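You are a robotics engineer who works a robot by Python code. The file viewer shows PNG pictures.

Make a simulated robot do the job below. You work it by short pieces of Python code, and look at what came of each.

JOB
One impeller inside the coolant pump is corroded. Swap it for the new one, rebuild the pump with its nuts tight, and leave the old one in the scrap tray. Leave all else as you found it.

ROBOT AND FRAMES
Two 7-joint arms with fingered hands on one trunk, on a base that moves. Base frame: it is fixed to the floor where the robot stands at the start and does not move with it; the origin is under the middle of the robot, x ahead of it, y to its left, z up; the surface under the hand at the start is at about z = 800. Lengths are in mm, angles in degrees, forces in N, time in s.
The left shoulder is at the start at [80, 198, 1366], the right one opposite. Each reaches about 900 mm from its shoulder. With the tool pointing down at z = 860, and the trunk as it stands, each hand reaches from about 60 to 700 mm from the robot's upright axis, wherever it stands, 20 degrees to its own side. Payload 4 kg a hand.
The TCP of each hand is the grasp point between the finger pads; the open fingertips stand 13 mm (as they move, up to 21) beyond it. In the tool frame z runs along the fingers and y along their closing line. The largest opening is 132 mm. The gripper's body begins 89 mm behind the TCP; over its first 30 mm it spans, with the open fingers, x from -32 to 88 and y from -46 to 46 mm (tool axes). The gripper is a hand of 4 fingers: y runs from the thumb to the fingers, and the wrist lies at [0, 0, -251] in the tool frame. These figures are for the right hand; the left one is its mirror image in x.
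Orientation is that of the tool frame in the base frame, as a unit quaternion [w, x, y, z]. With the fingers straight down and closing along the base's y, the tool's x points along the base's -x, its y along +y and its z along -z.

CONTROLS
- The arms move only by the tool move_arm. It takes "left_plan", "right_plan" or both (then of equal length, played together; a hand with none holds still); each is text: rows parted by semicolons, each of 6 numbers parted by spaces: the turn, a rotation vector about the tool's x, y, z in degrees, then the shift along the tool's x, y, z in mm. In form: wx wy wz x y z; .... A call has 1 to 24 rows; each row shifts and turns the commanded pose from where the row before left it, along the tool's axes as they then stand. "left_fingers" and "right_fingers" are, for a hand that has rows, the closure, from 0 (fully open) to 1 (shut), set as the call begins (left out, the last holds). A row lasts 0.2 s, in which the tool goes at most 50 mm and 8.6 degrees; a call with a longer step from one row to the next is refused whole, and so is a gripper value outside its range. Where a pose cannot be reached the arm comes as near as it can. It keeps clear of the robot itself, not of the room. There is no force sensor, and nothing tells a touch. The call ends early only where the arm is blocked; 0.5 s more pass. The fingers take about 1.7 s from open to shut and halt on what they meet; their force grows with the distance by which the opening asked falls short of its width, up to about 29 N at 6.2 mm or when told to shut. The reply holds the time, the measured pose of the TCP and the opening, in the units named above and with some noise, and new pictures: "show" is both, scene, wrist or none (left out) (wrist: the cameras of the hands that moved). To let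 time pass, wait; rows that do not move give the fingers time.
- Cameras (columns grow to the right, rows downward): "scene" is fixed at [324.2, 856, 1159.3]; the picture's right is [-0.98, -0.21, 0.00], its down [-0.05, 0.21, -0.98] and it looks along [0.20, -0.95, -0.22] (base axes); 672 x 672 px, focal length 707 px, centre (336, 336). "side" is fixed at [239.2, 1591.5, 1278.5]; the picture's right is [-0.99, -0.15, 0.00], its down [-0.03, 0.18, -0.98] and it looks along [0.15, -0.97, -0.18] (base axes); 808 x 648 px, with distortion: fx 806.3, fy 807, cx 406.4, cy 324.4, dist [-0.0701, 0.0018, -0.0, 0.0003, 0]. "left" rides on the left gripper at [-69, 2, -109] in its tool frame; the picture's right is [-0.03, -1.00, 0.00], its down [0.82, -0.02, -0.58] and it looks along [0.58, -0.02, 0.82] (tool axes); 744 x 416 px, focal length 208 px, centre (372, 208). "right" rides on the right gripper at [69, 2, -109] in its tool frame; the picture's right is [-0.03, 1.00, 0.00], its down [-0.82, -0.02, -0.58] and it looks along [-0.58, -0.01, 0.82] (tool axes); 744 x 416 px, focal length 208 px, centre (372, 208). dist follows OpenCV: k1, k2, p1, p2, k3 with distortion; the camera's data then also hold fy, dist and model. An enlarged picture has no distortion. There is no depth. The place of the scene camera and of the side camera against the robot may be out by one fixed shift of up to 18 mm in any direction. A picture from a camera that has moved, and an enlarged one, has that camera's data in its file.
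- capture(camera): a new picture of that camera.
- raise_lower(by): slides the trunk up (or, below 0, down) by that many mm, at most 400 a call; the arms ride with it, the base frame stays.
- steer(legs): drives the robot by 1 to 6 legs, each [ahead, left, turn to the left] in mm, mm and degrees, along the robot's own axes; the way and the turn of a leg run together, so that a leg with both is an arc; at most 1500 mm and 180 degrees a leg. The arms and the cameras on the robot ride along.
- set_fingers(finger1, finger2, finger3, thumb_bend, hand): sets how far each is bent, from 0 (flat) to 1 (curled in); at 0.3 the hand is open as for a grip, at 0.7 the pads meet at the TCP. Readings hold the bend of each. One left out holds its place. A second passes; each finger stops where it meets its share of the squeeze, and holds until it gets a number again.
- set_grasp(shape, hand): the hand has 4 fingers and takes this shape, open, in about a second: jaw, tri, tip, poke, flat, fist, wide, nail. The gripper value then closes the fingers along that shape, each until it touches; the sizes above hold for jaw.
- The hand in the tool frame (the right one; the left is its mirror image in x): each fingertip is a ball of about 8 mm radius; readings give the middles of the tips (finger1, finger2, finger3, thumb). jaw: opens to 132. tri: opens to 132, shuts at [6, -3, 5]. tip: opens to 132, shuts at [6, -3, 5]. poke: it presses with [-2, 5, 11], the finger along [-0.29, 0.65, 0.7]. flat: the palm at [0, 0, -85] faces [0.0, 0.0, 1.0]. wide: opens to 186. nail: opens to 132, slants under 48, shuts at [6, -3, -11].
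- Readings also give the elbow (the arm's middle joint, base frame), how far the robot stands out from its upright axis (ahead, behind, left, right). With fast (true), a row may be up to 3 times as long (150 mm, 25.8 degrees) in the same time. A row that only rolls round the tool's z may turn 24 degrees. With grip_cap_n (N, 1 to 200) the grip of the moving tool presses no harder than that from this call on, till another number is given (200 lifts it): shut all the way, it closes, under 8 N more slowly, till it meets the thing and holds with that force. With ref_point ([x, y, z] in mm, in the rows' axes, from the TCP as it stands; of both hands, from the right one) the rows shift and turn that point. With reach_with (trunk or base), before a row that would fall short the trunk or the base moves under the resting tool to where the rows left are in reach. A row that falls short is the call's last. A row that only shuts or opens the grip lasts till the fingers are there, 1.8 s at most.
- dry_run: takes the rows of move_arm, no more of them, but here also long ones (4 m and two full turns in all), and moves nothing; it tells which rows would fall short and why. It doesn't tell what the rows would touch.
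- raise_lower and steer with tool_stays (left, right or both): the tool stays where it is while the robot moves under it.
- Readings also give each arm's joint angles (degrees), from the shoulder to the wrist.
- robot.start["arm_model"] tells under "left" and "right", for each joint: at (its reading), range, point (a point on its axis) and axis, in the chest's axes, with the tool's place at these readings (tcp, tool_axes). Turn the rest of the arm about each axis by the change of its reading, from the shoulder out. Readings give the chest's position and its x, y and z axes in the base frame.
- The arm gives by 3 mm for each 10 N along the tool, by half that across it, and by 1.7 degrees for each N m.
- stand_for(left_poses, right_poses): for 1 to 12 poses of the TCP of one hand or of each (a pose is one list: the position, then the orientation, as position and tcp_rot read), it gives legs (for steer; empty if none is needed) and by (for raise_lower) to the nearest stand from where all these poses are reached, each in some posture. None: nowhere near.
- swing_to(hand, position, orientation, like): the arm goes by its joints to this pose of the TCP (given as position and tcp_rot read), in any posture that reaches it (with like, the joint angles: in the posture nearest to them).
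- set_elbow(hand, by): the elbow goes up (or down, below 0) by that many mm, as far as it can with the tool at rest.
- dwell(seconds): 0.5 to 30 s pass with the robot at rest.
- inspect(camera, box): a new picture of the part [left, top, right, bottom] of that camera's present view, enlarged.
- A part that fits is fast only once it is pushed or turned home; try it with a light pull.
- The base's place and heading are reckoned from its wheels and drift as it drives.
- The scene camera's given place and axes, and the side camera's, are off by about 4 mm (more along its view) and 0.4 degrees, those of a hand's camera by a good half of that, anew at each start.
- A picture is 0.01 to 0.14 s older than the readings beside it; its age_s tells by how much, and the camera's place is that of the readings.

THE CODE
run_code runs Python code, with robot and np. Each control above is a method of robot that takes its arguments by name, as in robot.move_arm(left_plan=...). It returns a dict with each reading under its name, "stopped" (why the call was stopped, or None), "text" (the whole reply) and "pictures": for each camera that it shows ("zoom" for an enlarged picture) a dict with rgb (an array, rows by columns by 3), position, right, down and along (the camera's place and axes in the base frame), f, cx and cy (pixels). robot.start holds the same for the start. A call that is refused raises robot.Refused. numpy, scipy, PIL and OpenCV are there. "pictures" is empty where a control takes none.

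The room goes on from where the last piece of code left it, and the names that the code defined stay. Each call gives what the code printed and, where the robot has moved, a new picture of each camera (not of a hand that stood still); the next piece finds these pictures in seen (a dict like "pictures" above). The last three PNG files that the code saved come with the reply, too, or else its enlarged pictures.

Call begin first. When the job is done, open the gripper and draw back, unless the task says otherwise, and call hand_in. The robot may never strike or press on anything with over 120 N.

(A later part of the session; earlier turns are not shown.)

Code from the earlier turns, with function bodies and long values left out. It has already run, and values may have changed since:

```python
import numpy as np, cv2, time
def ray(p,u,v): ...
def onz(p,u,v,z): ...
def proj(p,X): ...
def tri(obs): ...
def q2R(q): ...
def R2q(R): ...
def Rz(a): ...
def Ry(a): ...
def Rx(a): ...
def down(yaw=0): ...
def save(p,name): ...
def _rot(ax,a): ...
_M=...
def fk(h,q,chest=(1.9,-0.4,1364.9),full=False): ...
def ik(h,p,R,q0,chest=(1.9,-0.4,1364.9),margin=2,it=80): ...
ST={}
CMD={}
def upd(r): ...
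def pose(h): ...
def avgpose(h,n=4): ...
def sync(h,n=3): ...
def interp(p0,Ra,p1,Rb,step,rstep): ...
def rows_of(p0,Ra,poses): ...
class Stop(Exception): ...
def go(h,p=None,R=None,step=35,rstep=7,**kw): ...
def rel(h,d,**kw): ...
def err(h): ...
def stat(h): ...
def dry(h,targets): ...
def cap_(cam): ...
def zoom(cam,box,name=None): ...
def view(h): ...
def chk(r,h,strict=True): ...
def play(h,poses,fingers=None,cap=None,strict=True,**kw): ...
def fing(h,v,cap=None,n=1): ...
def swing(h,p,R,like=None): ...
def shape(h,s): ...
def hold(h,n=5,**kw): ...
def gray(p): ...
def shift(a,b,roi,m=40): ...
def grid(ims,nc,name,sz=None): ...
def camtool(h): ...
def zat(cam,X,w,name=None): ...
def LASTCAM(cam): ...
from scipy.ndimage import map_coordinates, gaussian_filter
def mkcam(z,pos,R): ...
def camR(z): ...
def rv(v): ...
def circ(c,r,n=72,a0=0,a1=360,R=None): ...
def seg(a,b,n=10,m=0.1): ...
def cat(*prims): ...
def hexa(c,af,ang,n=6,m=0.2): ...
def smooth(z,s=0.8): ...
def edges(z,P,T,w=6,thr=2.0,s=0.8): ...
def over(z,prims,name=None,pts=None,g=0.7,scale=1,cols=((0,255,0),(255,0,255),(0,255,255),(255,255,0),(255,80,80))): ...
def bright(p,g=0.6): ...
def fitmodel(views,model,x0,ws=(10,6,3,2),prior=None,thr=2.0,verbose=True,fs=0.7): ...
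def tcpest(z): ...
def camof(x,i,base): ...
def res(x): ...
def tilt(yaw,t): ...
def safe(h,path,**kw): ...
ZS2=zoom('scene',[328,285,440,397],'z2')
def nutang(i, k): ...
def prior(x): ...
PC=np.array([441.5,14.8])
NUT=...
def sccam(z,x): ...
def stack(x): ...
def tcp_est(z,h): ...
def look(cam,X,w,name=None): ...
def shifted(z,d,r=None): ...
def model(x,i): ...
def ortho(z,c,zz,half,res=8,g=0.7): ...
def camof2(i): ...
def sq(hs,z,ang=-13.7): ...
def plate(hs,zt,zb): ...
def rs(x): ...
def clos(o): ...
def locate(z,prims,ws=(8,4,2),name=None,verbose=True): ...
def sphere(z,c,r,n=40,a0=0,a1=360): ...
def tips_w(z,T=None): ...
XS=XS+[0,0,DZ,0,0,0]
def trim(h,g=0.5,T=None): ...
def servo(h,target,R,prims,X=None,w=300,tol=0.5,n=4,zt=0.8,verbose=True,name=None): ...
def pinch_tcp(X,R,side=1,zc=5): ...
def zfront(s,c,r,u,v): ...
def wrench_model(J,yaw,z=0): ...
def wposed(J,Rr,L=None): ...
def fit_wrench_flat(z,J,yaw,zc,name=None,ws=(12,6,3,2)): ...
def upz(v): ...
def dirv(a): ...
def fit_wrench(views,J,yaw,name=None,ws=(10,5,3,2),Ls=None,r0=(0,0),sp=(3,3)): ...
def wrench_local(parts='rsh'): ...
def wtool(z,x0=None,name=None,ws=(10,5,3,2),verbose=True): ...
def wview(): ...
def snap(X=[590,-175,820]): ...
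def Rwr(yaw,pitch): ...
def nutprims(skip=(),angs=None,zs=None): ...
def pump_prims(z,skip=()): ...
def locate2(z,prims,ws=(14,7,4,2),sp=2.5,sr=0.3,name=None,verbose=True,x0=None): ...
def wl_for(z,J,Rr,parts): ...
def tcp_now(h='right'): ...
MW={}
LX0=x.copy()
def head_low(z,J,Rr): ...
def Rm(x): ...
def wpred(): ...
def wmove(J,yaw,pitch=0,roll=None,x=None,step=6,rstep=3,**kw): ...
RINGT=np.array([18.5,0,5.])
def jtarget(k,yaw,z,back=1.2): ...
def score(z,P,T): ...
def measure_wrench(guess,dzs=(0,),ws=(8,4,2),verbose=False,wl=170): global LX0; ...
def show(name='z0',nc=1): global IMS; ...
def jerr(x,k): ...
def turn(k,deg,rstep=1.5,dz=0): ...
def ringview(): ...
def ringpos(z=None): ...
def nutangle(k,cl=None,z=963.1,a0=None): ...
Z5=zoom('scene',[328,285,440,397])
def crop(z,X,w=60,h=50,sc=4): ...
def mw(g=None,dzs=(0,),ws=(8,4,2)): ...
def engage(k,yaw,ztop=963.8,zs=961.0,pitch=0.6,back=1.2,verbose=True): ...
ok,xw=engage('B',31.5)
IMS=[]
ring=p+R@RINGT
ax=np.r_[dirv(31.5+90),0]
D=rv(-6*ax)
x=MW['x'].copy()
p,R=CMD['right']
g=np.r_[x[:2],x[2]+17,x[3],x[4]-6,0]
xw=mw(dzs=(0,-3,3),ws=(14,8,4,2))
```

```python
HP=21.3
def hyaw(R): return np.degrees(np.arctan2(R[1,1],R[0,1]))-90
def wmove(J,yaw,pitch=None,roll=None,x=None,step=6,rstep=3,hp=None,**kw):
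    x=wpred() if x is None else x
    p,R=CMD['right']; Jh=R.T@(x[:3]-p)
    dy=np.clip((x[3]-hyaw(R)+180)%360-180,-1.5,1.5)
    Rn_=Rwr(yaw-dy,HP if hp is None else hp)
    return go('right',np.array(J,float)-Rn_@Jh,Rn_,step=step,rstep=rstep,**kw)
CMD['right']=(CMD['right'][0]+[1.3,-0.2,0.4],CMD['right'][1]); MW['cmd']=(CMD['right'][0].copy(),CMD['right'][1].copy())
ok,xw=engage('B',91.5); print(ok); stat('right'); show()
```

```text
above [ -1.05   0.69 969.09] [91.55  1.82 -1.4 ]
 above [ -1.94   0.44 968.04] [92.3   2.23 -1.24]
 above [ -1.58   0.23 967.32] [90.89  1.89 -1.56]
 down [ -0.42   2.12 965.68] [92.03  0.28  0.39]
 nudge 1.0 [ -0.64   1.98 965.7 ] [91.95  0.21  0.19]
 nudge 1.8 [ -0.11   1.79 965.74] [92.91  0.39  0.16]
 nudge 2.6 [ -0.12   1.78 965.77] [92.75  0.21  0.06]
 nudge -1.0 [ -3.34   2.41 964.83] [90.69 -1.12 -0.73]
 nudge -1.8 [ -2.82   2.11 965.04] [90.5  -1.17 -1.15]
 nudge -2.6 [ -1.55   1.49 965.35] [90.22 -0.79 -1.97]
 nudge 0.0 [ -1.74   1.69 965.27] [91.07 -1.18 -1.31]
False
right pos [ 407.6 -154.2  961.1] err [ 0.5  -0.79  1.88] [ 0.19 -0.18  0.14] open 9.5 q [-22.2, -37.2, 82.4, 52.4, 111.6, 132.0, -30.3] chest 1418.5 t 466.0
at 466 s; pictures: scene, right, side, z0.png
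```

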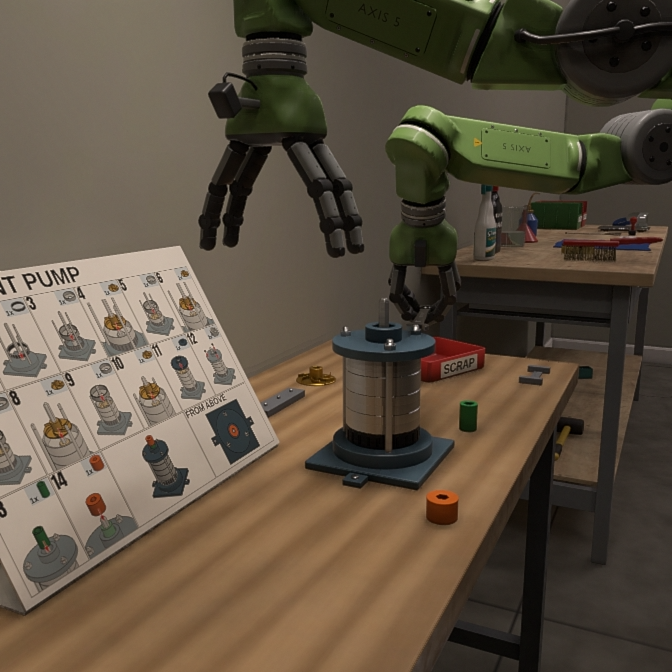

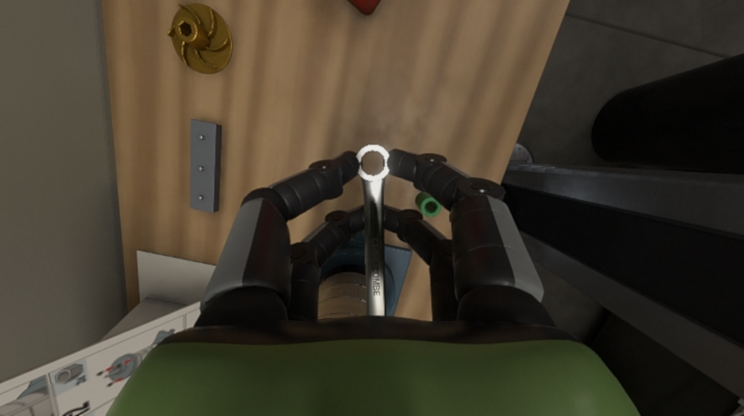

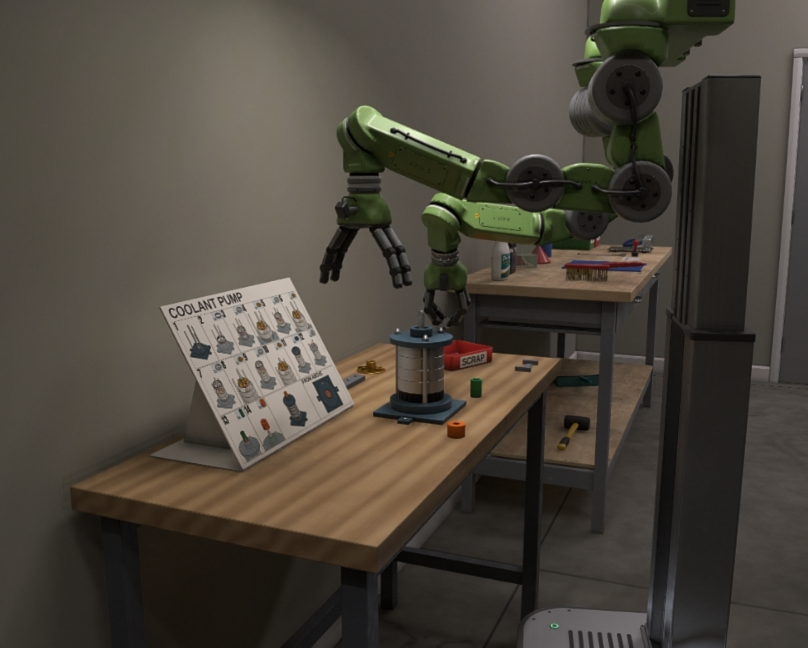

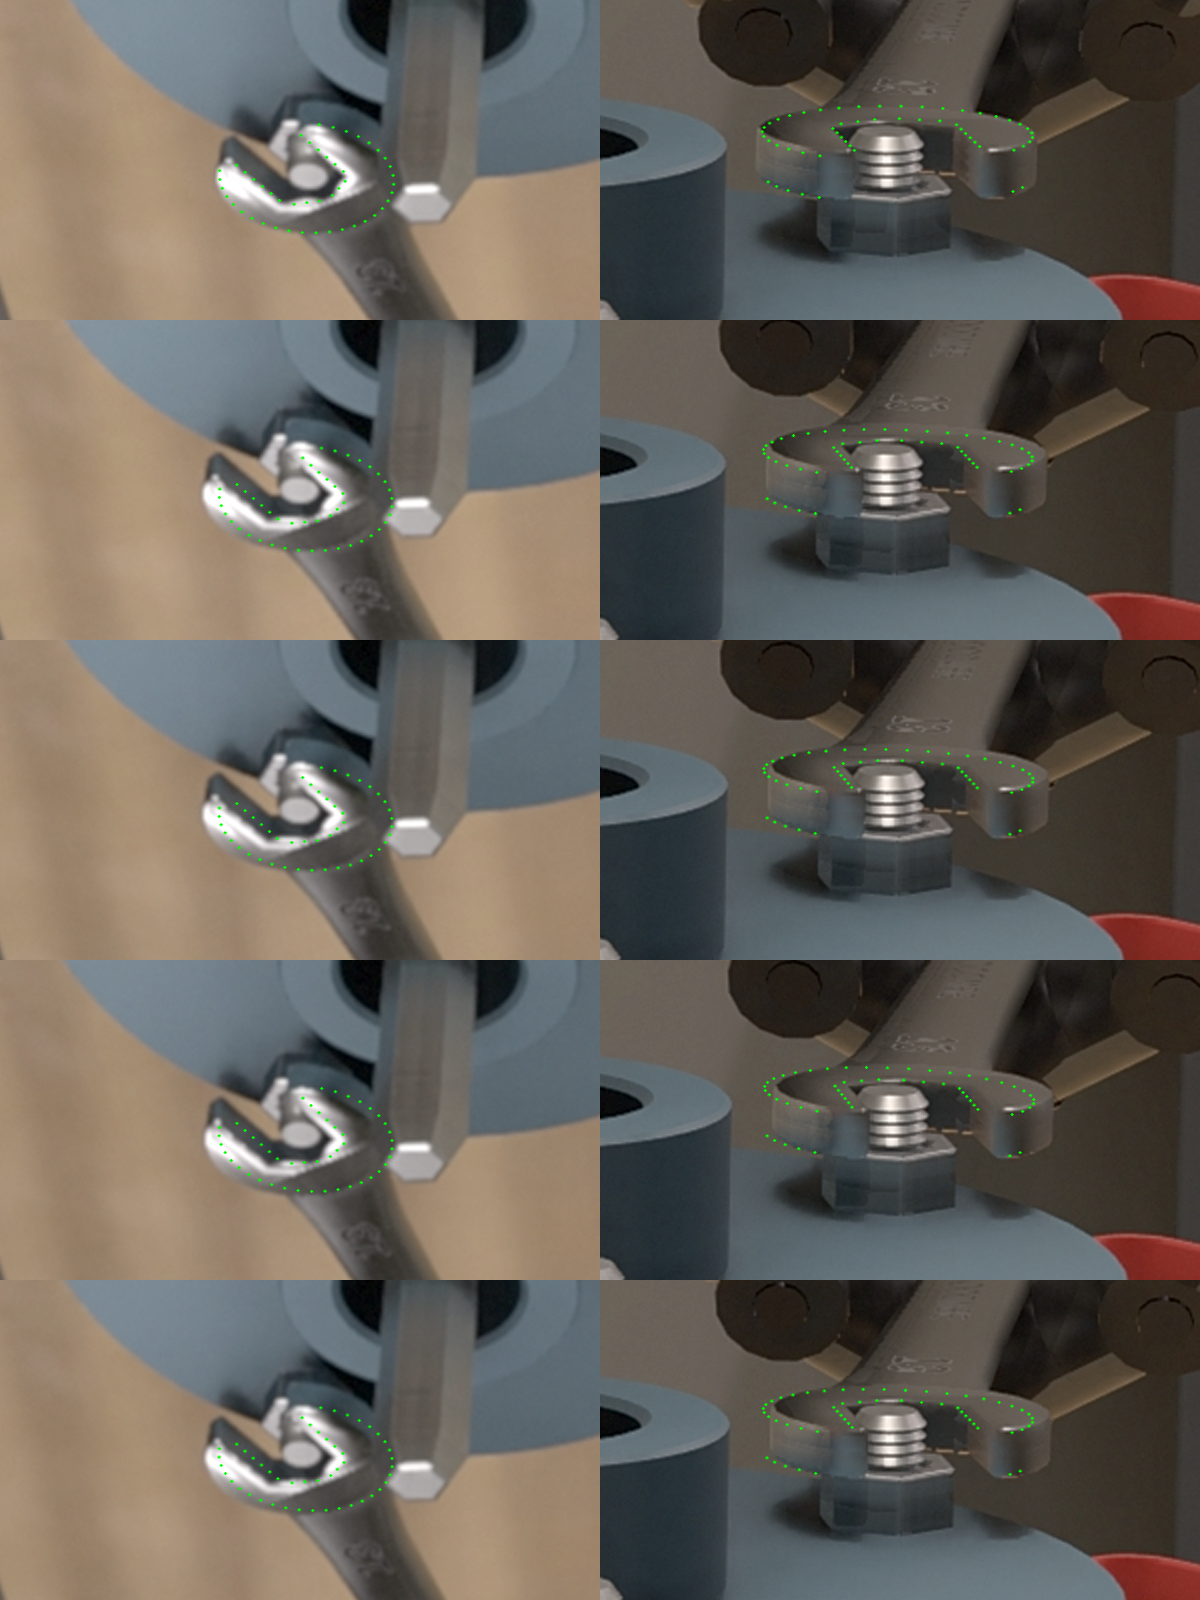

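```python
def grads(z,s=1.0):
    k='_g%g'%s
    if k not in z:
        im=np.stack([gaussian_filter((z['rgb'][...,c]/255.)**0.7*255,s) for c in range(3)])
        gy,gx=np.gradient(im,axis=(1,2)); z[k]=((gx*gx).sum(0),(gx*gy).sum(0),(gy*gy).sum(0))
    return z[k]
def gscore(z,P,T,offs,cap=8,s=1.0):
    """mean capped edge strength of the model shifted by each 3-D offset"""
    uv=proj(z,P); t=proj(z,P+0.05*T)-uv; t/=np.linalg.norm(t,axis=1)[:,None]+1e-12; n=np.stack([t[:,1],-t[:,0]],1)
    U=proj(z,(P[None]+offs[:,None]).reshape(-1,3)).reshape(len(offs),len(P),2)-0.5
    a,b,c=[map_coordinates(g,[U[...,1],U[...,0]],order=1,mode='constant') for g in grads(z,s)]
    gn=np.sqrt(np.maximum(a*n[:,0]**2+2*b*n[:,0]*n[:,1]+c*n[:,1]**2,0)); gt=np.sqrt(np.maximum(a*t[:,0]**2+2*b*t[:,0]*t[:,1]+c*t[:,1]**2,0))
    return np.clip(gn-0.7*gt,0,cap).mean(1)/cap
def box3(rx,ry,rz,st):
    ax=[np.arange(-r,r+1e-6,st) if r>0 else np.array([0.]) for r in(rx,ry,rz)]
    return np.stack(np.meshgrid(*ax,indexing='ij'),-1).reshape(-1,3)
def mw(g=None,rng=(3.5,3.5,3.5),dzs=None,ws=None,wl=170):
    global LX0
    g=wpred() if g is None else np.array(g,float); X=g[:3].copy()
    zl=look('left',(np.array(X)+[*PC,965])/2,wl); cl,LX0=locate2(zl,pump_prims(zl),verbose=False,x0=LX0,ws=(8,4,2)); cl['cam']='left'
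    s=look('scene',X,112); s['cam']='scene'
    p,R=pose('right'); p=(p+CMD['right'][0])/2 if np.linalg.norm(p-CMD['right'][0])<2.5 else p; ring=p+R@RINGT
    def ang(J):
        d=J-ring; a=np.degrees(np.arctan2(d[1],d[0])); a+=360*np.round((g[3]-a)/360)
        return [a,-np.degrees(np.arcsin(d[2]/np.linalg.norm(d))),0]
    g[3:]=ang(X)
    Ls=[wrench_local('h'),cat(wrench_local('h'),head_low(s,X,Rm(g)))]; views=[cl,s]
    offs=box3(*rng,0.35)
    sc_=gscore(cl,*wposed(X,Rm(g),Ls[0]),offs,cap=10)+gscore(s,*wposed(X,Rm(g),Ls[1]),offs,cap=3)
    g[:3]=X+offs[sc_.argmax()]; g[3:]=ang(g[:3])
    def model(x,i): return (views[i],*wposed(x[:3],Rm(x),Ls[i]))
    x=fitmodel(views,model,g,ws=(2.5,1.5),prior=lambda x:np.r_[x[5]/1.0,(x[3:5]-g[3:5])/0.3],verbose=False)
    a=over(cl,[model(x,0)[1:]],scale=2.5); u_,v_=proj(cl,x[:3])*2.5; l=int(np.clip(u_-300,0,a.shape[1]-600)); t_=int(np.clip(v_-160,0,a.shape[0]-320))
    b=over(s,[model(x,1)[1:]],scale=2); u_,v_=proj(s,x[:3])*2; l2=int(np.clip(u_-300,0,744)); t2=int(np.clip(v_-160,0,1024))
    IMS.append(np.hstack([a[t_:t_+320,l:l+600],b[t2:t2+320,l2:l2+600]]))
    MW.update(cl=cl,s=s,T=(p,R),x=x.copy(),cmd=(CMD['right'][0].copy(),CMD['right'][1].copy()),score=round(float(sc_.max()),2))
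    return x
def engage(k,yaw,ztop=963.8,zs=960.8,back=1.2,verbose=True):
    zr=ztop+2.2   # origin height when the head rests on the nut
    n=dirv(yaw+105); a=dirv(yaw+15)
    x=wpred(); Jt=jtarget(k,yaw,zr+2.0,back)
    if np.linalg.norm(x[:2]-Jt[:2])>3.5 or abs(x[3]-yaw)>4:
        wmove(np.r_[Jt[:2],max(x[2],978)],yaw,step=10,rstep=4); x=mw(rng=(5,5,5))
    if x[2]>zr+3.5 or abs(x[3]-yaw)>1.5: wmove(Jt,yaw,step=3); x=mw()
    zc=x[2]   # height the jaw would have if free
    for i in range(14):
        e=jerr(x,k)
        if verbose: print(' ',i,e,'free z',round(zc,1),'yaw',round(x[3],1),MW['score'])
        if e[2]<zr-1.2: break
        hung=e[2]<zr+0.5 and zc<e[2]-1.0
        if hung: dz=zr+0.8-zc
        elif abs(e[1])<0.35 and abs(e[0]+back)<1.0: dz=zr-2.6-e[2]
        else: dz=0 if abs(e[2]-zr-0.9)<0.5 else zr+0.9-e[2]
        d=-0.9*e[1]*n*(abs(e[1])>0.2)-0.8*(e[0]+back)*a*(abs(e[0]+back)>0.6)
        rel('right',np.r_[d,dz],step=0.8); zc=(zc if hung else e[2])+dz
        g=np.r_[jtarget(k,yaw,max(zc,zr-1.3),back),yaw,0,0]; x=mw(g,rng=(3.5,3.5,3))
        if x[2]>zr+0.5: zc=x[2]
    else: return False,x
    rel('right',[0,0,zs-x[2]],step=1); x=mw(np.r_[jtarget(k,yaw,zs+1,back),yaw,0,0],rng=(2.5,2.5,3))
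    if verbose: print('  in',jerr(x,k),x[3:],MW['score'])
    return x[2]<zs+1.5,x
xw=mw(np.r_[NUT['B'],966,91,0,0],rng=(4,4,2)); print(xw,jerr(xw,'B'),MW['score'])
rel('right',[0,0,7],step=1.5); xw=mw(np.r_[NUT['B'],969,91,0,0],rng=(4,4,4)); print(xw,jerr(xw,'B'),MW['score'])
ok,xw=engage('B',91.5); print(ok); stat('right'); show()
```

```text
[402.78 -24.05 965.93  91.67  -0.54  -0.45] [ -0.48   3.17 965.93] 1.64
[403.5  -24.23 968.18  90.67   1.12  -0.42] [ -0.9    2.52 968.18] 1.73
  0 [ -0.9    2.52 968.18] free z 968.2 yaw 90.7 1.73
  1 [  0.89   0.04 968.51] free z 968.5 yaw 91.2 1.72
  2 [ -1.98  -0.06 966.36] free z 966.9 yaw 91.3 1.62
  3 [ -0.88  -0.22 965.97] free z 963.4 yaw 91.3 1.74
  4 [ -1.31   0.54 966.26] free z 966.8 yaw 91.4 1.74
  5 [ -1.08   0.21 967.8 ] free z 967.8 yaw 91.6 1.76
  6 [ -0.56  -0.82 966.26] free z 963.4 yaw 91.3 1.7
  7 [ -1.95   0.38 964.43] free z 966.8 yaw 91.6 1.62
  in [ -1.89   0.08 962.86] [91.34  1.69 -0.88] 1.68
False
right pos [ 409.4 -155.6  961.1] err [-0.07 -1.27  1.32] [ 0.19 -0.18  0.14] open 9.5 q [-22.1, -36.8, 82.1, 52.4, 111.4, 132.0, -30.6] chest 1418.4 t 476.7
at 477 s; pictures: scene, side, z0.png
```

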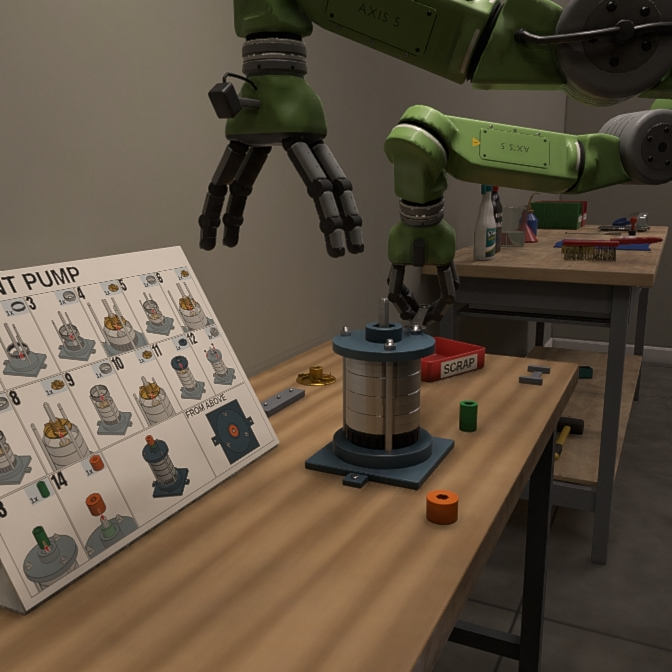

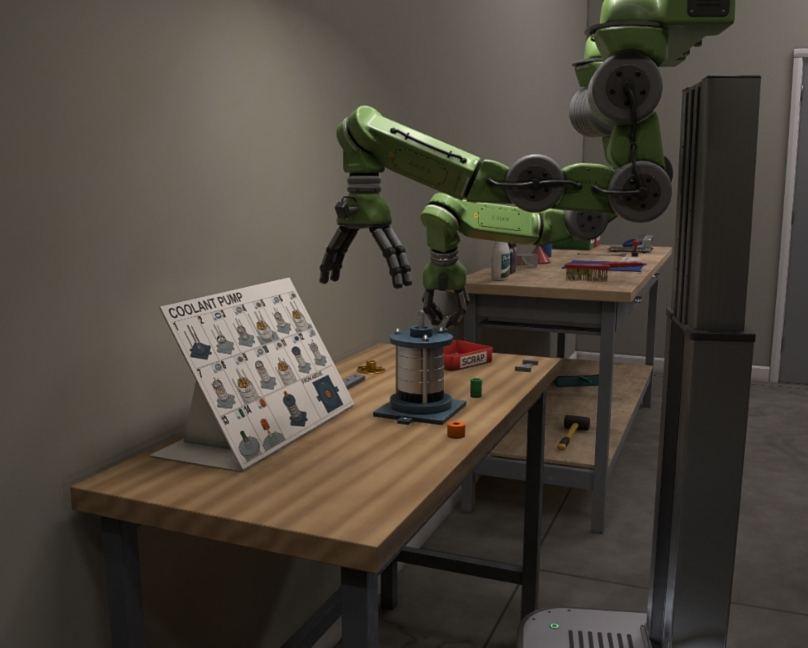

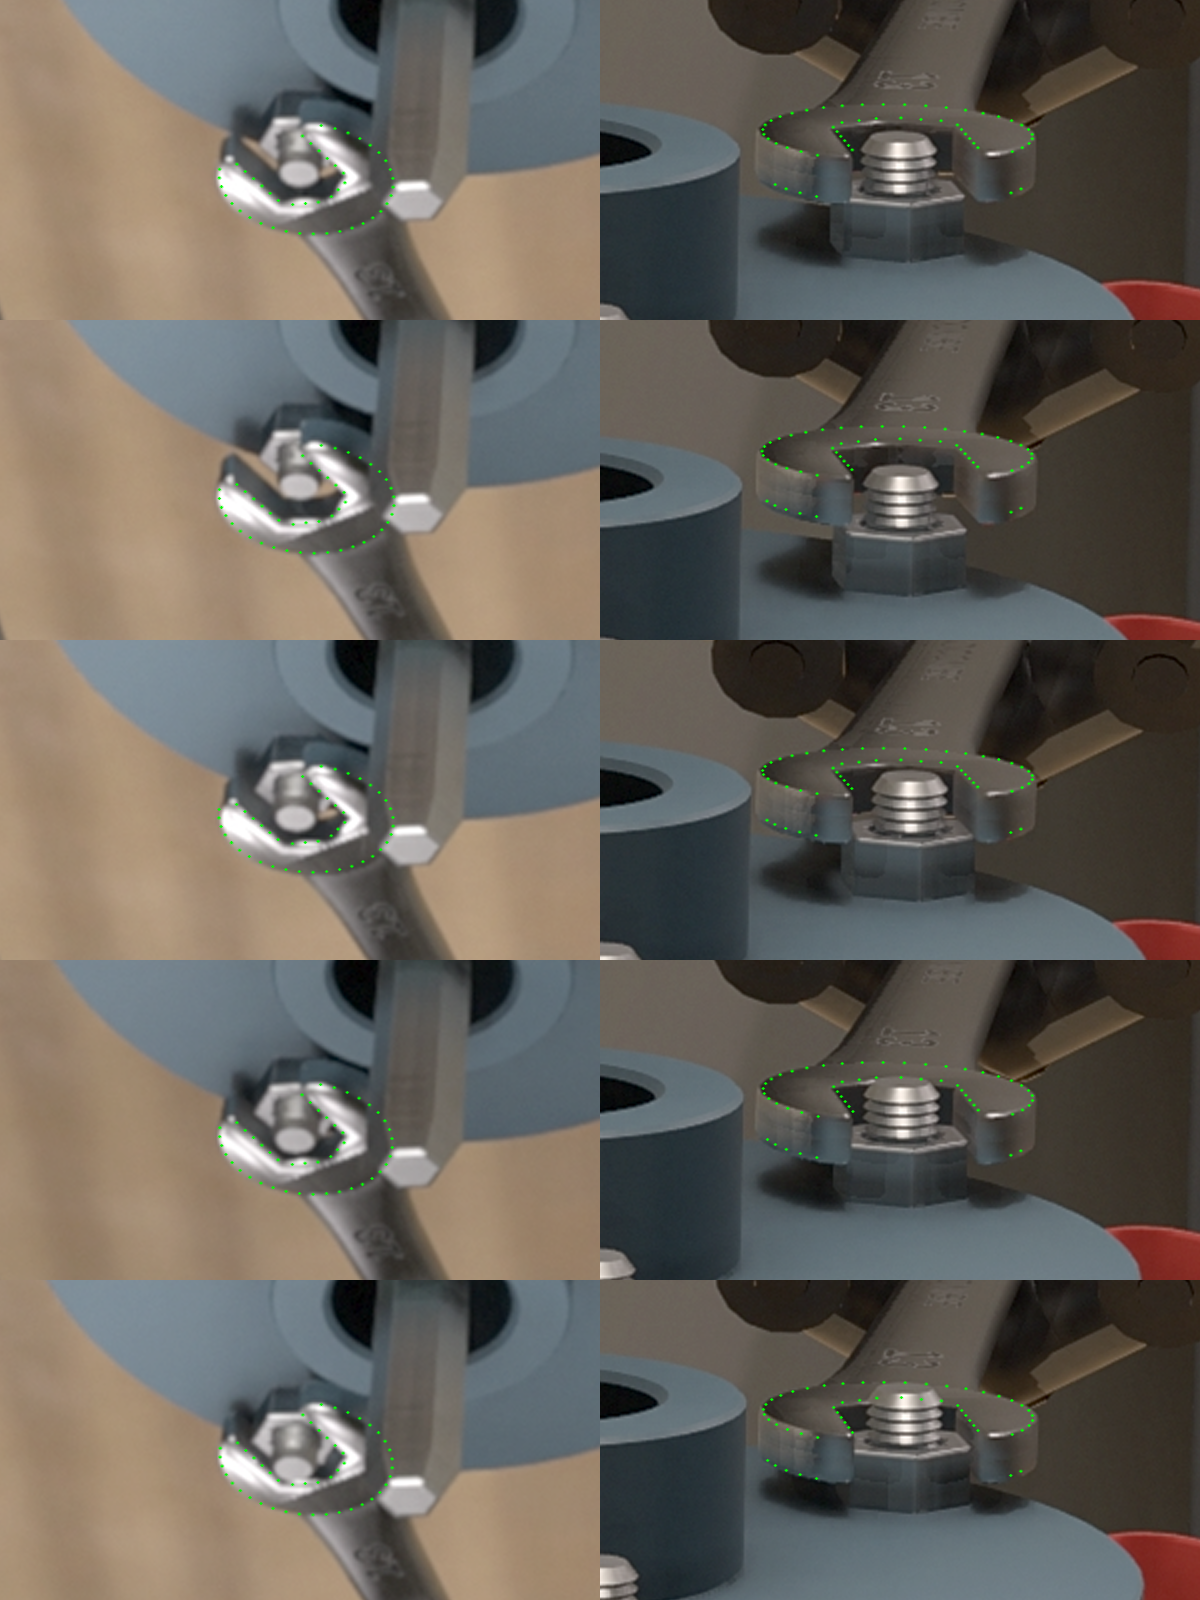

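```python
stat('right'); stat('left')
x=mw(); print(jerr(x,'B'),x)
rel('right',[0,0,-1.5],step=0.8); x=mw(rng=(2.5,2.5,3)); print(jerr(x,'B'),x)
show()
print(dry('right',[(np.r_[NUT['B'],CMD['right'][0][2]]+Rz(d)@(CMD['right'][0]-np.r_[NUT['B'],CMD['right'][0][2]]),Rz(d)@CMD['right'][1]) for d in range(5,65,5)]))
```

```text
right pos [ 409.4 -155.6  961.1] err [-0.07 -1.27  1.32] [ 0.19 -0.18  0.14] open 9.5 q [-22.1, -36.8, 82.1, 52.4, 111.4, 132.0, -30.6] chest 1418.4 t 476.7
left pos [ 519.8  199.6 1098.8] err [-0.2 -0.4 -1.2] [0.25 0.04 0.02] open 131.7 q [0.1, -10.0, 92.0, 30.6, 119.6, 148.1, -78.5] chest 1418.4 t 476.7
[ -1.78   0.01 963.25] [406.18 -24.39 963.25  91.42  -0.09  -0.56]
[ -2.04   0.13 962.11] [406.12 -24.68 962.11  91.23   1.19  -1.18]
every row is in reach
right fingertips at the last pose, as now bent (base frame): [[531.0, -108.0, 962.0], [506.0, -81.0, 952.0], [510.0, -74.0, 952.0], [546.0, -84.0, 963.0]]
at 477 s; pictures: scene, side, z0.png
```

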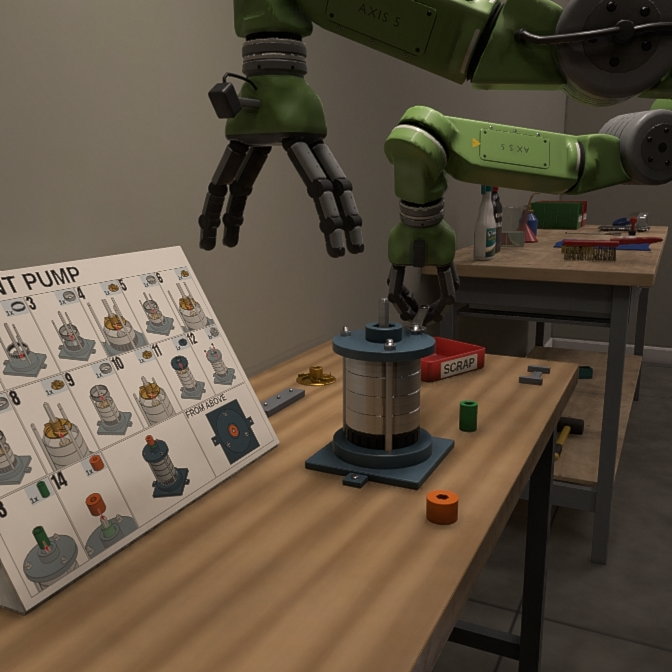

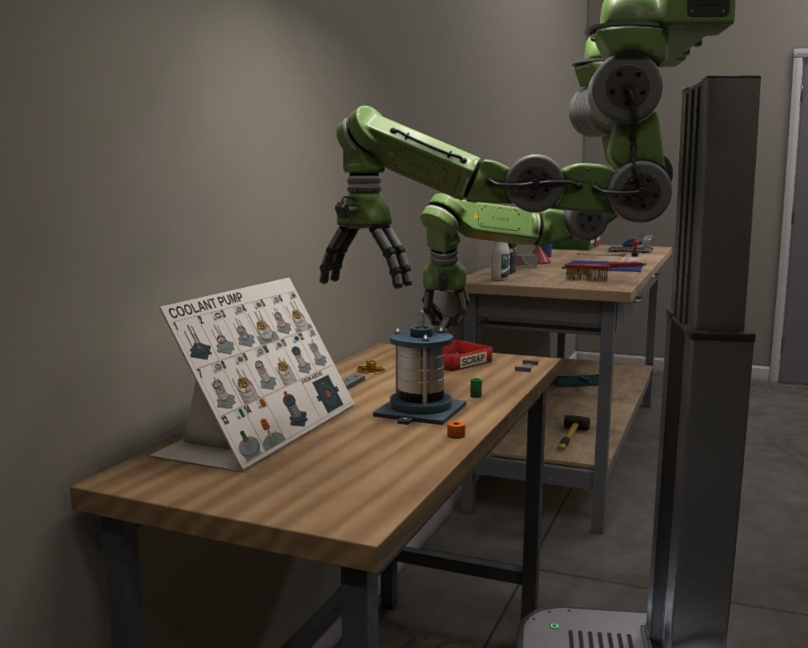

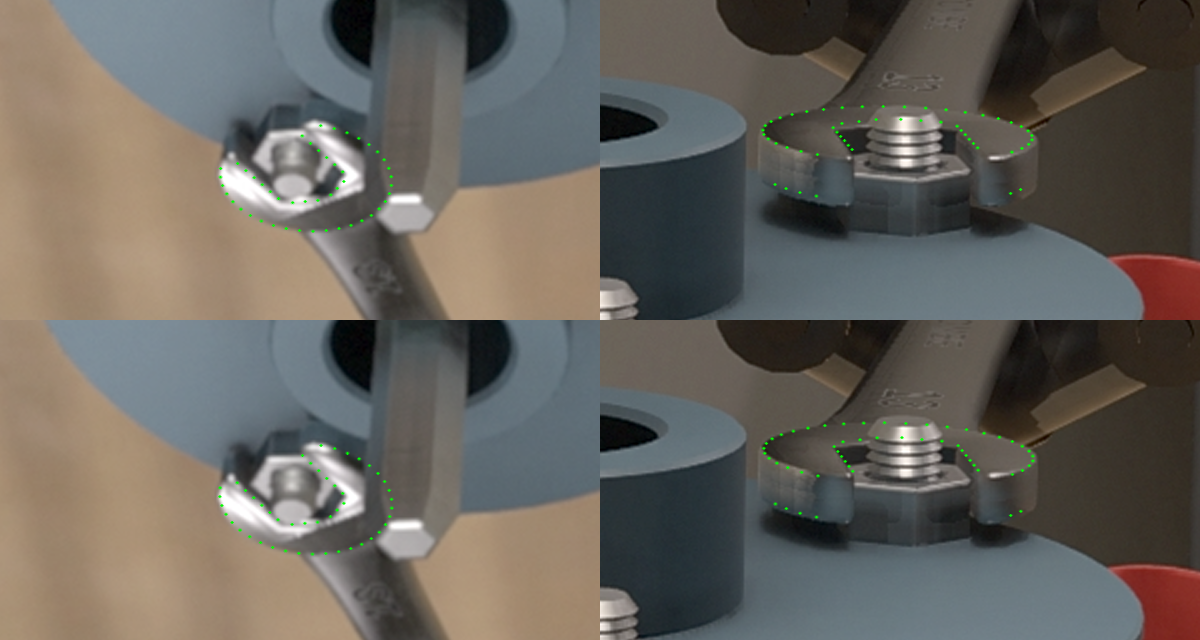

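```python
rel('right',np.r_[0.8*dirv(91.3+15),-0.7],step=0.8); x=mw(rng=(2.5,2.5,3)); print(jerr(x,'B'),x)
for d in (15,20,25):
    turn('B',d); x=mw(rng=(3,3,3)); print(jerr(x,'B'),x,err('right'))
show()
```

```text
[ -1.56   0.46 960.92] [405.67 -24.31 960.92  91.38   0.83  -1.28]
[ -1.92   1.39 960.31] [405.51 -25.05 960.31 106.76   0.33   0.61] (array([-0.1 , -0.92,  1.92]), array([-0.03, -0.28,  0.04]))
[ -1.16   0.87 960.94] [406.05 -24.08 960.94 126.56  -0.33   0.57] (array([ 1.03, -1.45,  0.12]), array([0.01, 0.02, 0.03]))
[ -1.33   2.9  959.93] [406.32 -25.81 959.93 151.91  -0.2    0.19] (array([ 0.89, -1.96,  0.02]), array([-0.09,  0.21, -0.19]))
at 487 s; pictures: scene, right, side, z0.png
```

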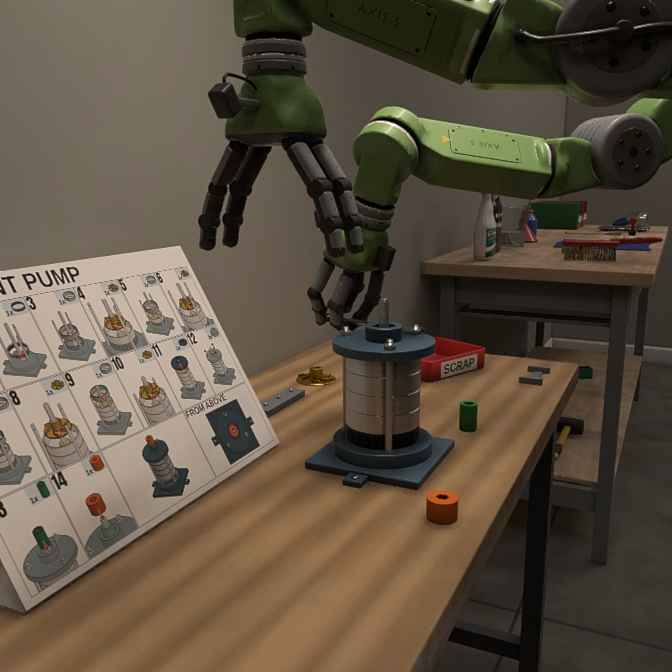

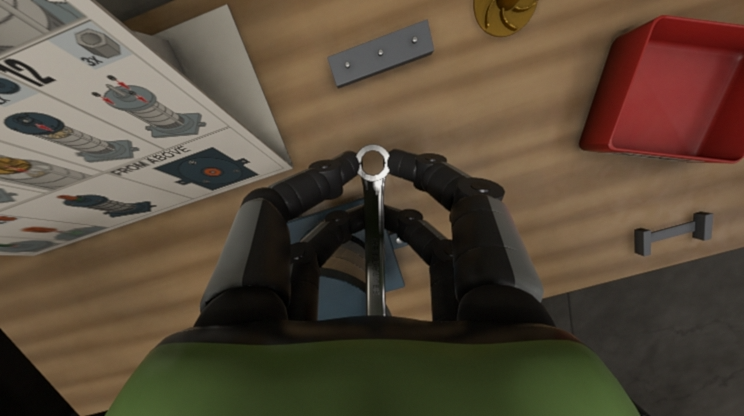

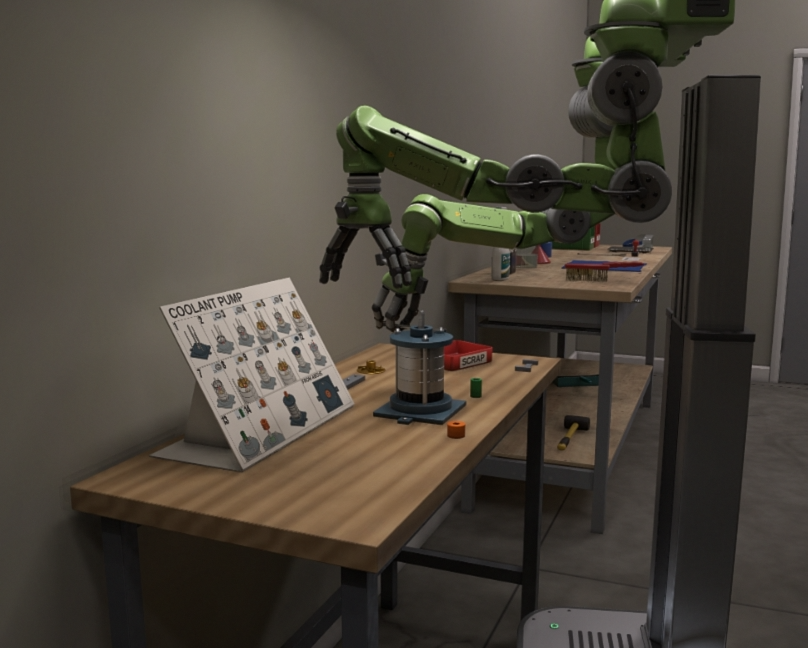

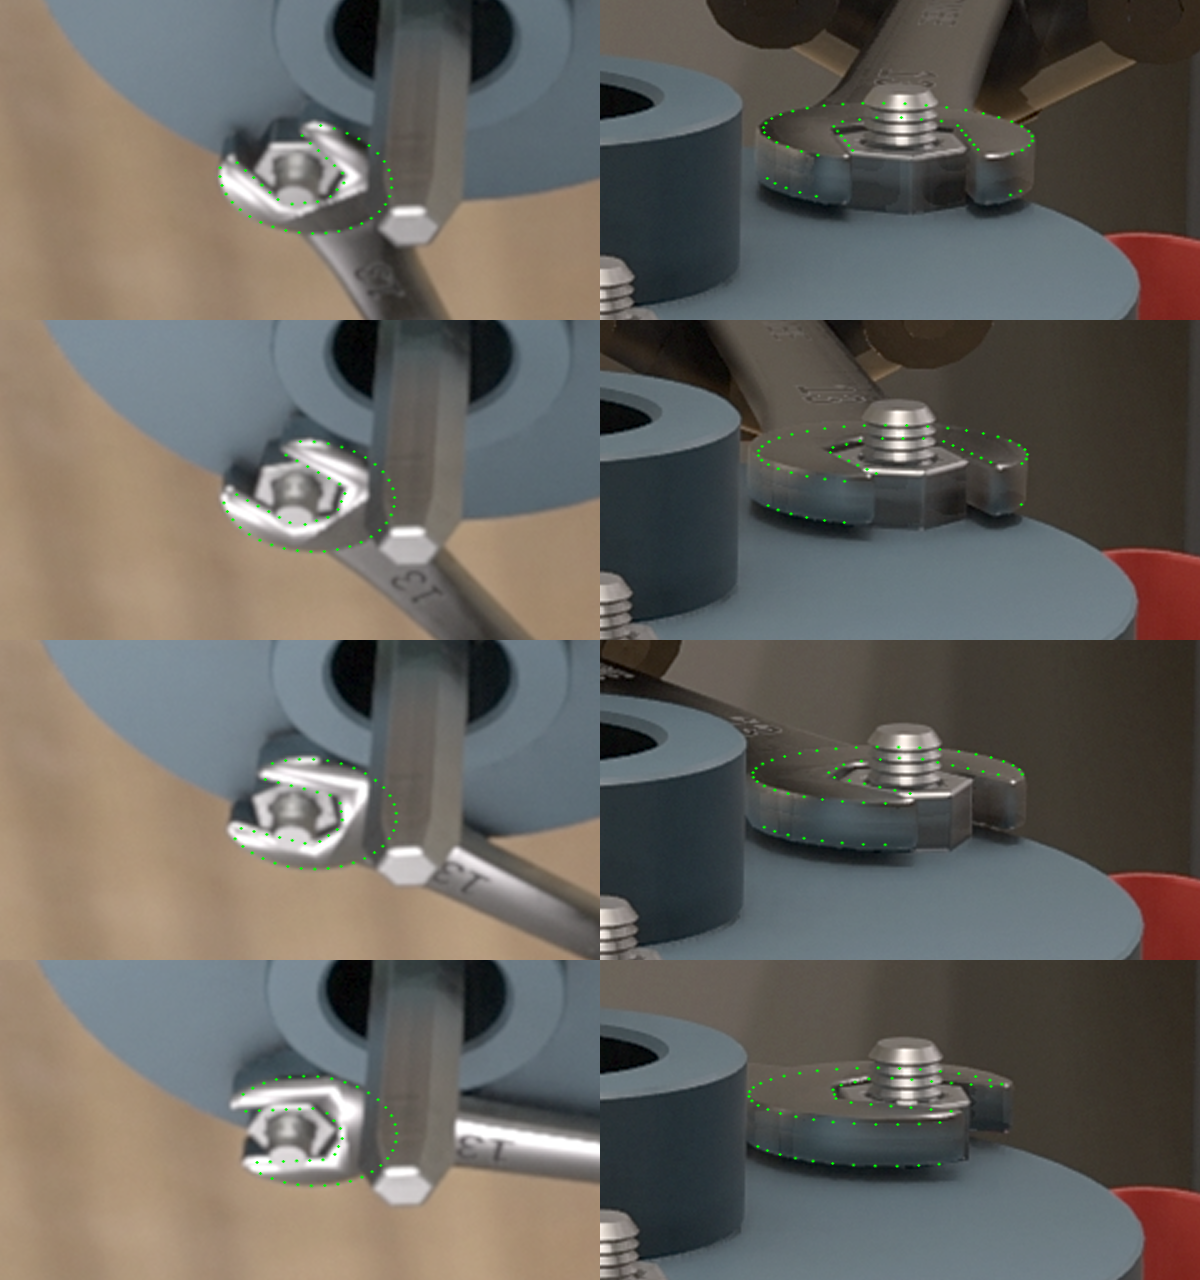

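```python
turn('B',-3); rel('right',[0,0,12],step=1.5); x=mw(np.r_[NUT['B'],973,149,0,0],rng=(4,4,4)); print(x); stat('right')
rel('right',[0,0,25],step=8)
x=wpred(); p,R=CMD['right']; JH=R.T@(x[:3]-p); print('JH',JH,hyaw(R),x)
def wp(J,yaw,hp=HP):
    Rn=Rwr(yaw,hp); return (np.array(J,float)-Rn@JH,Rn)
pathA=[wp([*NUT['B'],1045],148),wp([440,-20,1045],120),wp([460,0,1045],90),wp([490,10,1045],60),wp([500,20,1045],30),wp([480,30,1045],0),wp([*NUT['A'],1045],-28.5),wp([*NUT['A'],985],-28.5),wp([*NUT['A'],961],-28.5)]+[wp([*NUT['A'],961],y) for y in (-18,-8,2,12,22,31)]
print([np.round(p) for p,R in pathA])
print(dry('right',pathA))
show()
```

```text
[405.84 -24.22 968.83 148.72   1.21   0.58]
right pos [518.7 -91.1 969.7] err [ 1.31 -0.12  0.12] [-0.08 -0.29  0.06] open 9.5 q [-23.5, -24.5, 75.7, 48.5, 128.8, 105.6, -68.2] chest 1418.5 t 490.1
JH [-121.33    4.26  -46.49] -212.77946213911426 [405.84 -24.22 993.83 148.72   1.21   0.58]
[array([ 518.,  -88., 1046.]), array([ 509., -130., 1046.]), array([ 464., -130., 1046.]), array([ 429., -105., 1046.]), array([ 390.,  -49., 1046.]), array([ 350.,   26., 1046.]), array([ 311.,  123., 1046.]), array([311., 123., 986.]), array([311., 123., 962.]), array([302., 101., 962.]), array([298.,  78., 962.]), array([297.,  56., 962.]), array([301.,  33., 962.]), array([308.,  12., 962.]), array([318.,  -6., 962.])]
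right hand would fall short: row 5, 6 (row 5: joint 3, 6 at its end (1 is at the shoulder); short by 40.0 mm and 17.0 degrees; another posture of the arm reaches the last pose; with reach_with the robot looks for a place from which the rows are in reach)
right fingertips at the last pose, as now bent (base frame): [[296.0, -4.0, 963.0], [331.0, 5.0, 953.0], [335.0, -2.0, 953.0], [310.0, -27.0, 963.0]]
at 491 s; pictures: scene, right, side, z0.png
```

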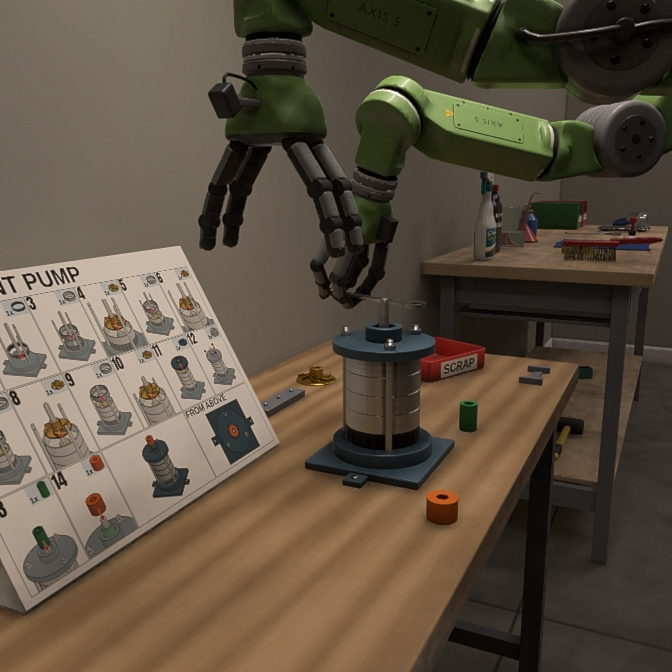

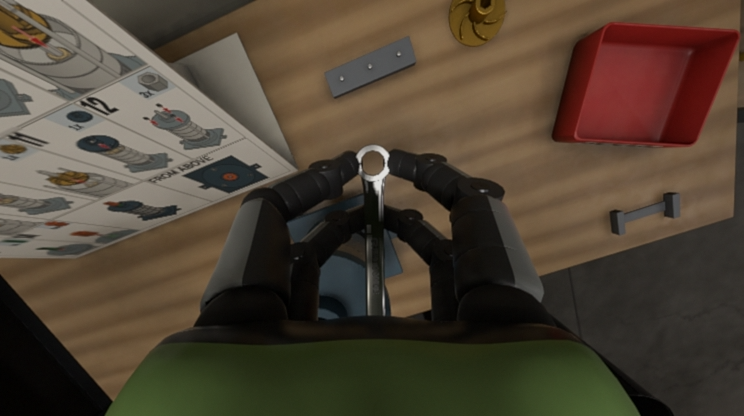

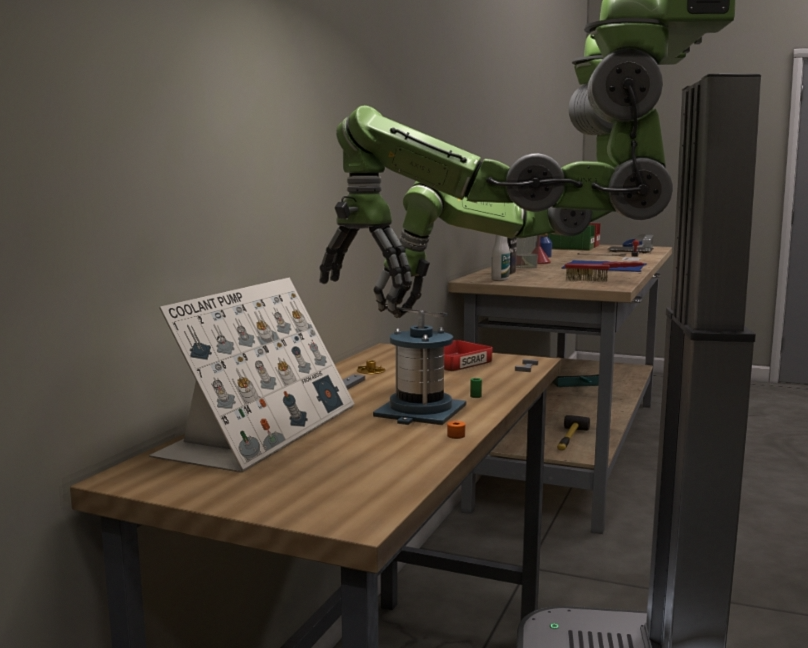

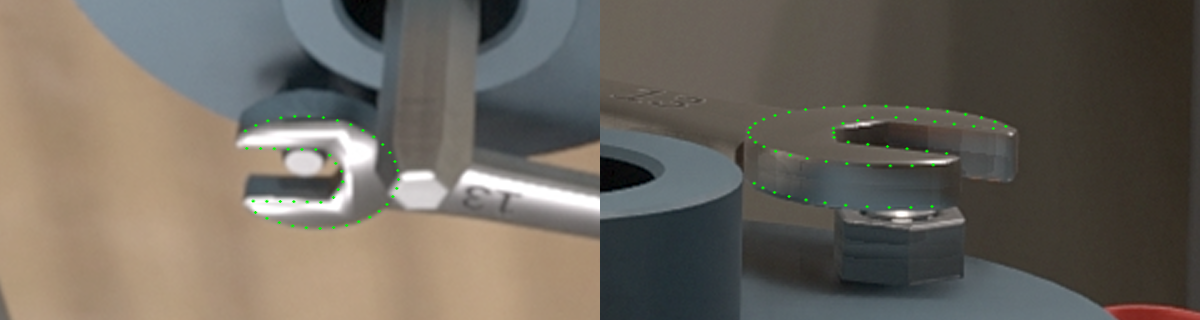

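```python
pathA=[wp([*NUT['B'],1035],148),wp([440,-20,1060],120,12),wp([460,0,1070],90,5),wp([490,10,1070],60,5),wp([500,20,1070],30,5),wp([480,40,1070],0,5),wp([*NUT['A'],1060],-28.5,8),wp([*NUT['A'],995],-28.5,15),wp([*NUT['A'],978],-28.5),wp([*NUT['A'],961],-28.5)]+[wp([*NUT['A'],961],y) for y in (-18,-8,2,12,22,31)]
print([np.round(p) for p,R in pathA])
print(dry('right',pathA))
q=np.array(ST['right_joint angles']); ch=np.array(ST['chest position'])
print(_M['right']['rng'])
for p,R in pathA:
    q,e=ik('right',p,R,q,ch); print(np.round(q),round(e,1), np.round(fk('right',q,ch,True)[2][[3,5]]).tolist())
print(ST['left_elbow'] if 'left_elbow' in ST else [k for k in ST])
print(np.round(fk('left',ST['left_joint angles'],ch,True)[2]))
```

```text
[array([ 518.,  -88., 1036.]), array([ 508., -129., 1040.]), array([ 464., -125., 1034.]), array([ 431., -100., 1034.]), array([ 394.,  -46., 1034.]), array([ 355.,   36., 1034.]), array([ 314.,  121., 1031.]), array([311., 122., 981.]), array([311., 123., 979.]), array([311., 123., 962.]), array([302., 101., 962.]), array([298.,  78., 962.]), array([297.,  56., 962.]), array([301.,  33., 962.]), array([308.,  12., 962.]), array([318.,  -6., 962.])]
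every row is in reach
right fingertips at the last pose, as now bent (base frame): [[296.0, -4.0, 963.0], [331.0, 5.0, 953.0], [335.0, -2.0, 953.0], [310.0, -27.0, 963.0]]
[[-107.  107.]
 [ -66.  124.]
 [ -26.   95.]
 [   2.  147.]
 [-164.  164.]
 [-164.  164.]
 [-172.  172.]]
[-24. -26.  85.  48. 124. 115. -76.] 0.0 [[164.0, -162.0, 1217.0], [441.0, -40.0, 1270.0]]
[-16. -19.  86.  41. 121. 131. -65.] 0.0 [[191.0, -167.0, 1230.0], [482.0, -84.0, 1286.0]]
[-14. -25.  86.  47. 120. 142. -43.] 0.0 [[172.0, -175.0, 1222.0], [464.0, -103.0, 1285.0]]
[-18. -29.  85.  54. 114. 151. -16.] 0.0 [[158.0, -173.0, 1213.0], [442.0, -81.0, 1285.0]]
[-26. -29.  81.  61. 107. 162.  14.] 0.0 [[148.0, -166.0, 1201.0], [413.0, -35.0, 1285.0]]
[-38. -25.  77.  62. 111. 162.  58.] 0.0 [[147.0, -147.0, 1195.0], [377.0, 36.0, 1285.0]]
[-49. -14.  64.  67. 117. 162. 100.] 0.0 [[154.0, -115.0, 1178.0], [344.0, 105.0, 1280.0]]
[-45.  -7.  45.  74. 131. 154. 105.] 0.0 [[160.0, -120.0, 1145.0], [368.0, 92.0, 1224.0]]
[-42.  -5.  43.  72. 136. 155. 103.] 0.0 [[168.0, -121.0, 1144.0], [391.0, 79.0, 1213.0]]
[-42.  -4.  38.  74. 140. 150. 106.] 0.0 [[167.0, -122.0, 1137.0], [391.0, 79.0, 1196.0]]
[-41.  -9.  46.  69. 133. 157.  89.] 0.0 [[162.0, -128.0, 1145.0], [389.0, 73.0, 1196.0]]
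[-41. -13.  55.  63. 127. 161.  74.] 0.0 [[157.0, -133.0, 1157.0], [388.0, 66.0, 1196.0]]
[-40. -18.  64.  56. 122. 162.  61.] 0.0 [[154.0, -138.0, 1172.0], [388.0, 59.0, 1196.0]]
[-39. -22.  71.  49. 119. 161.  49.] 0.0 [[152.0, -141.0, 1186.0], [390.0, 52.0, 1196.0]]
[-38. -24.  77.  43. 117. 159.  38.] 0.0 [[151.0, -144.0, 1198.0], [393.0, 46.0, 1196.0]]
[-37. -25.  81.  39. 115. 156.  30.] 0.0 [[152.0, -145.0, 1207.0], [396.0, 41.0, 1196.0]]
[221.6, 196.4, 1266.4]
[[  82.  198. 1523.]
 [  82.  198. 1423.]
 [  52.  197. 1258.]
 [ 224.  198. 1267.]
 [ 328.  198. 1271.]
 [ 520.  198. 1350.]
 [ 520.  198. 1280.]]
at 491 s; pictures: scene, side
```

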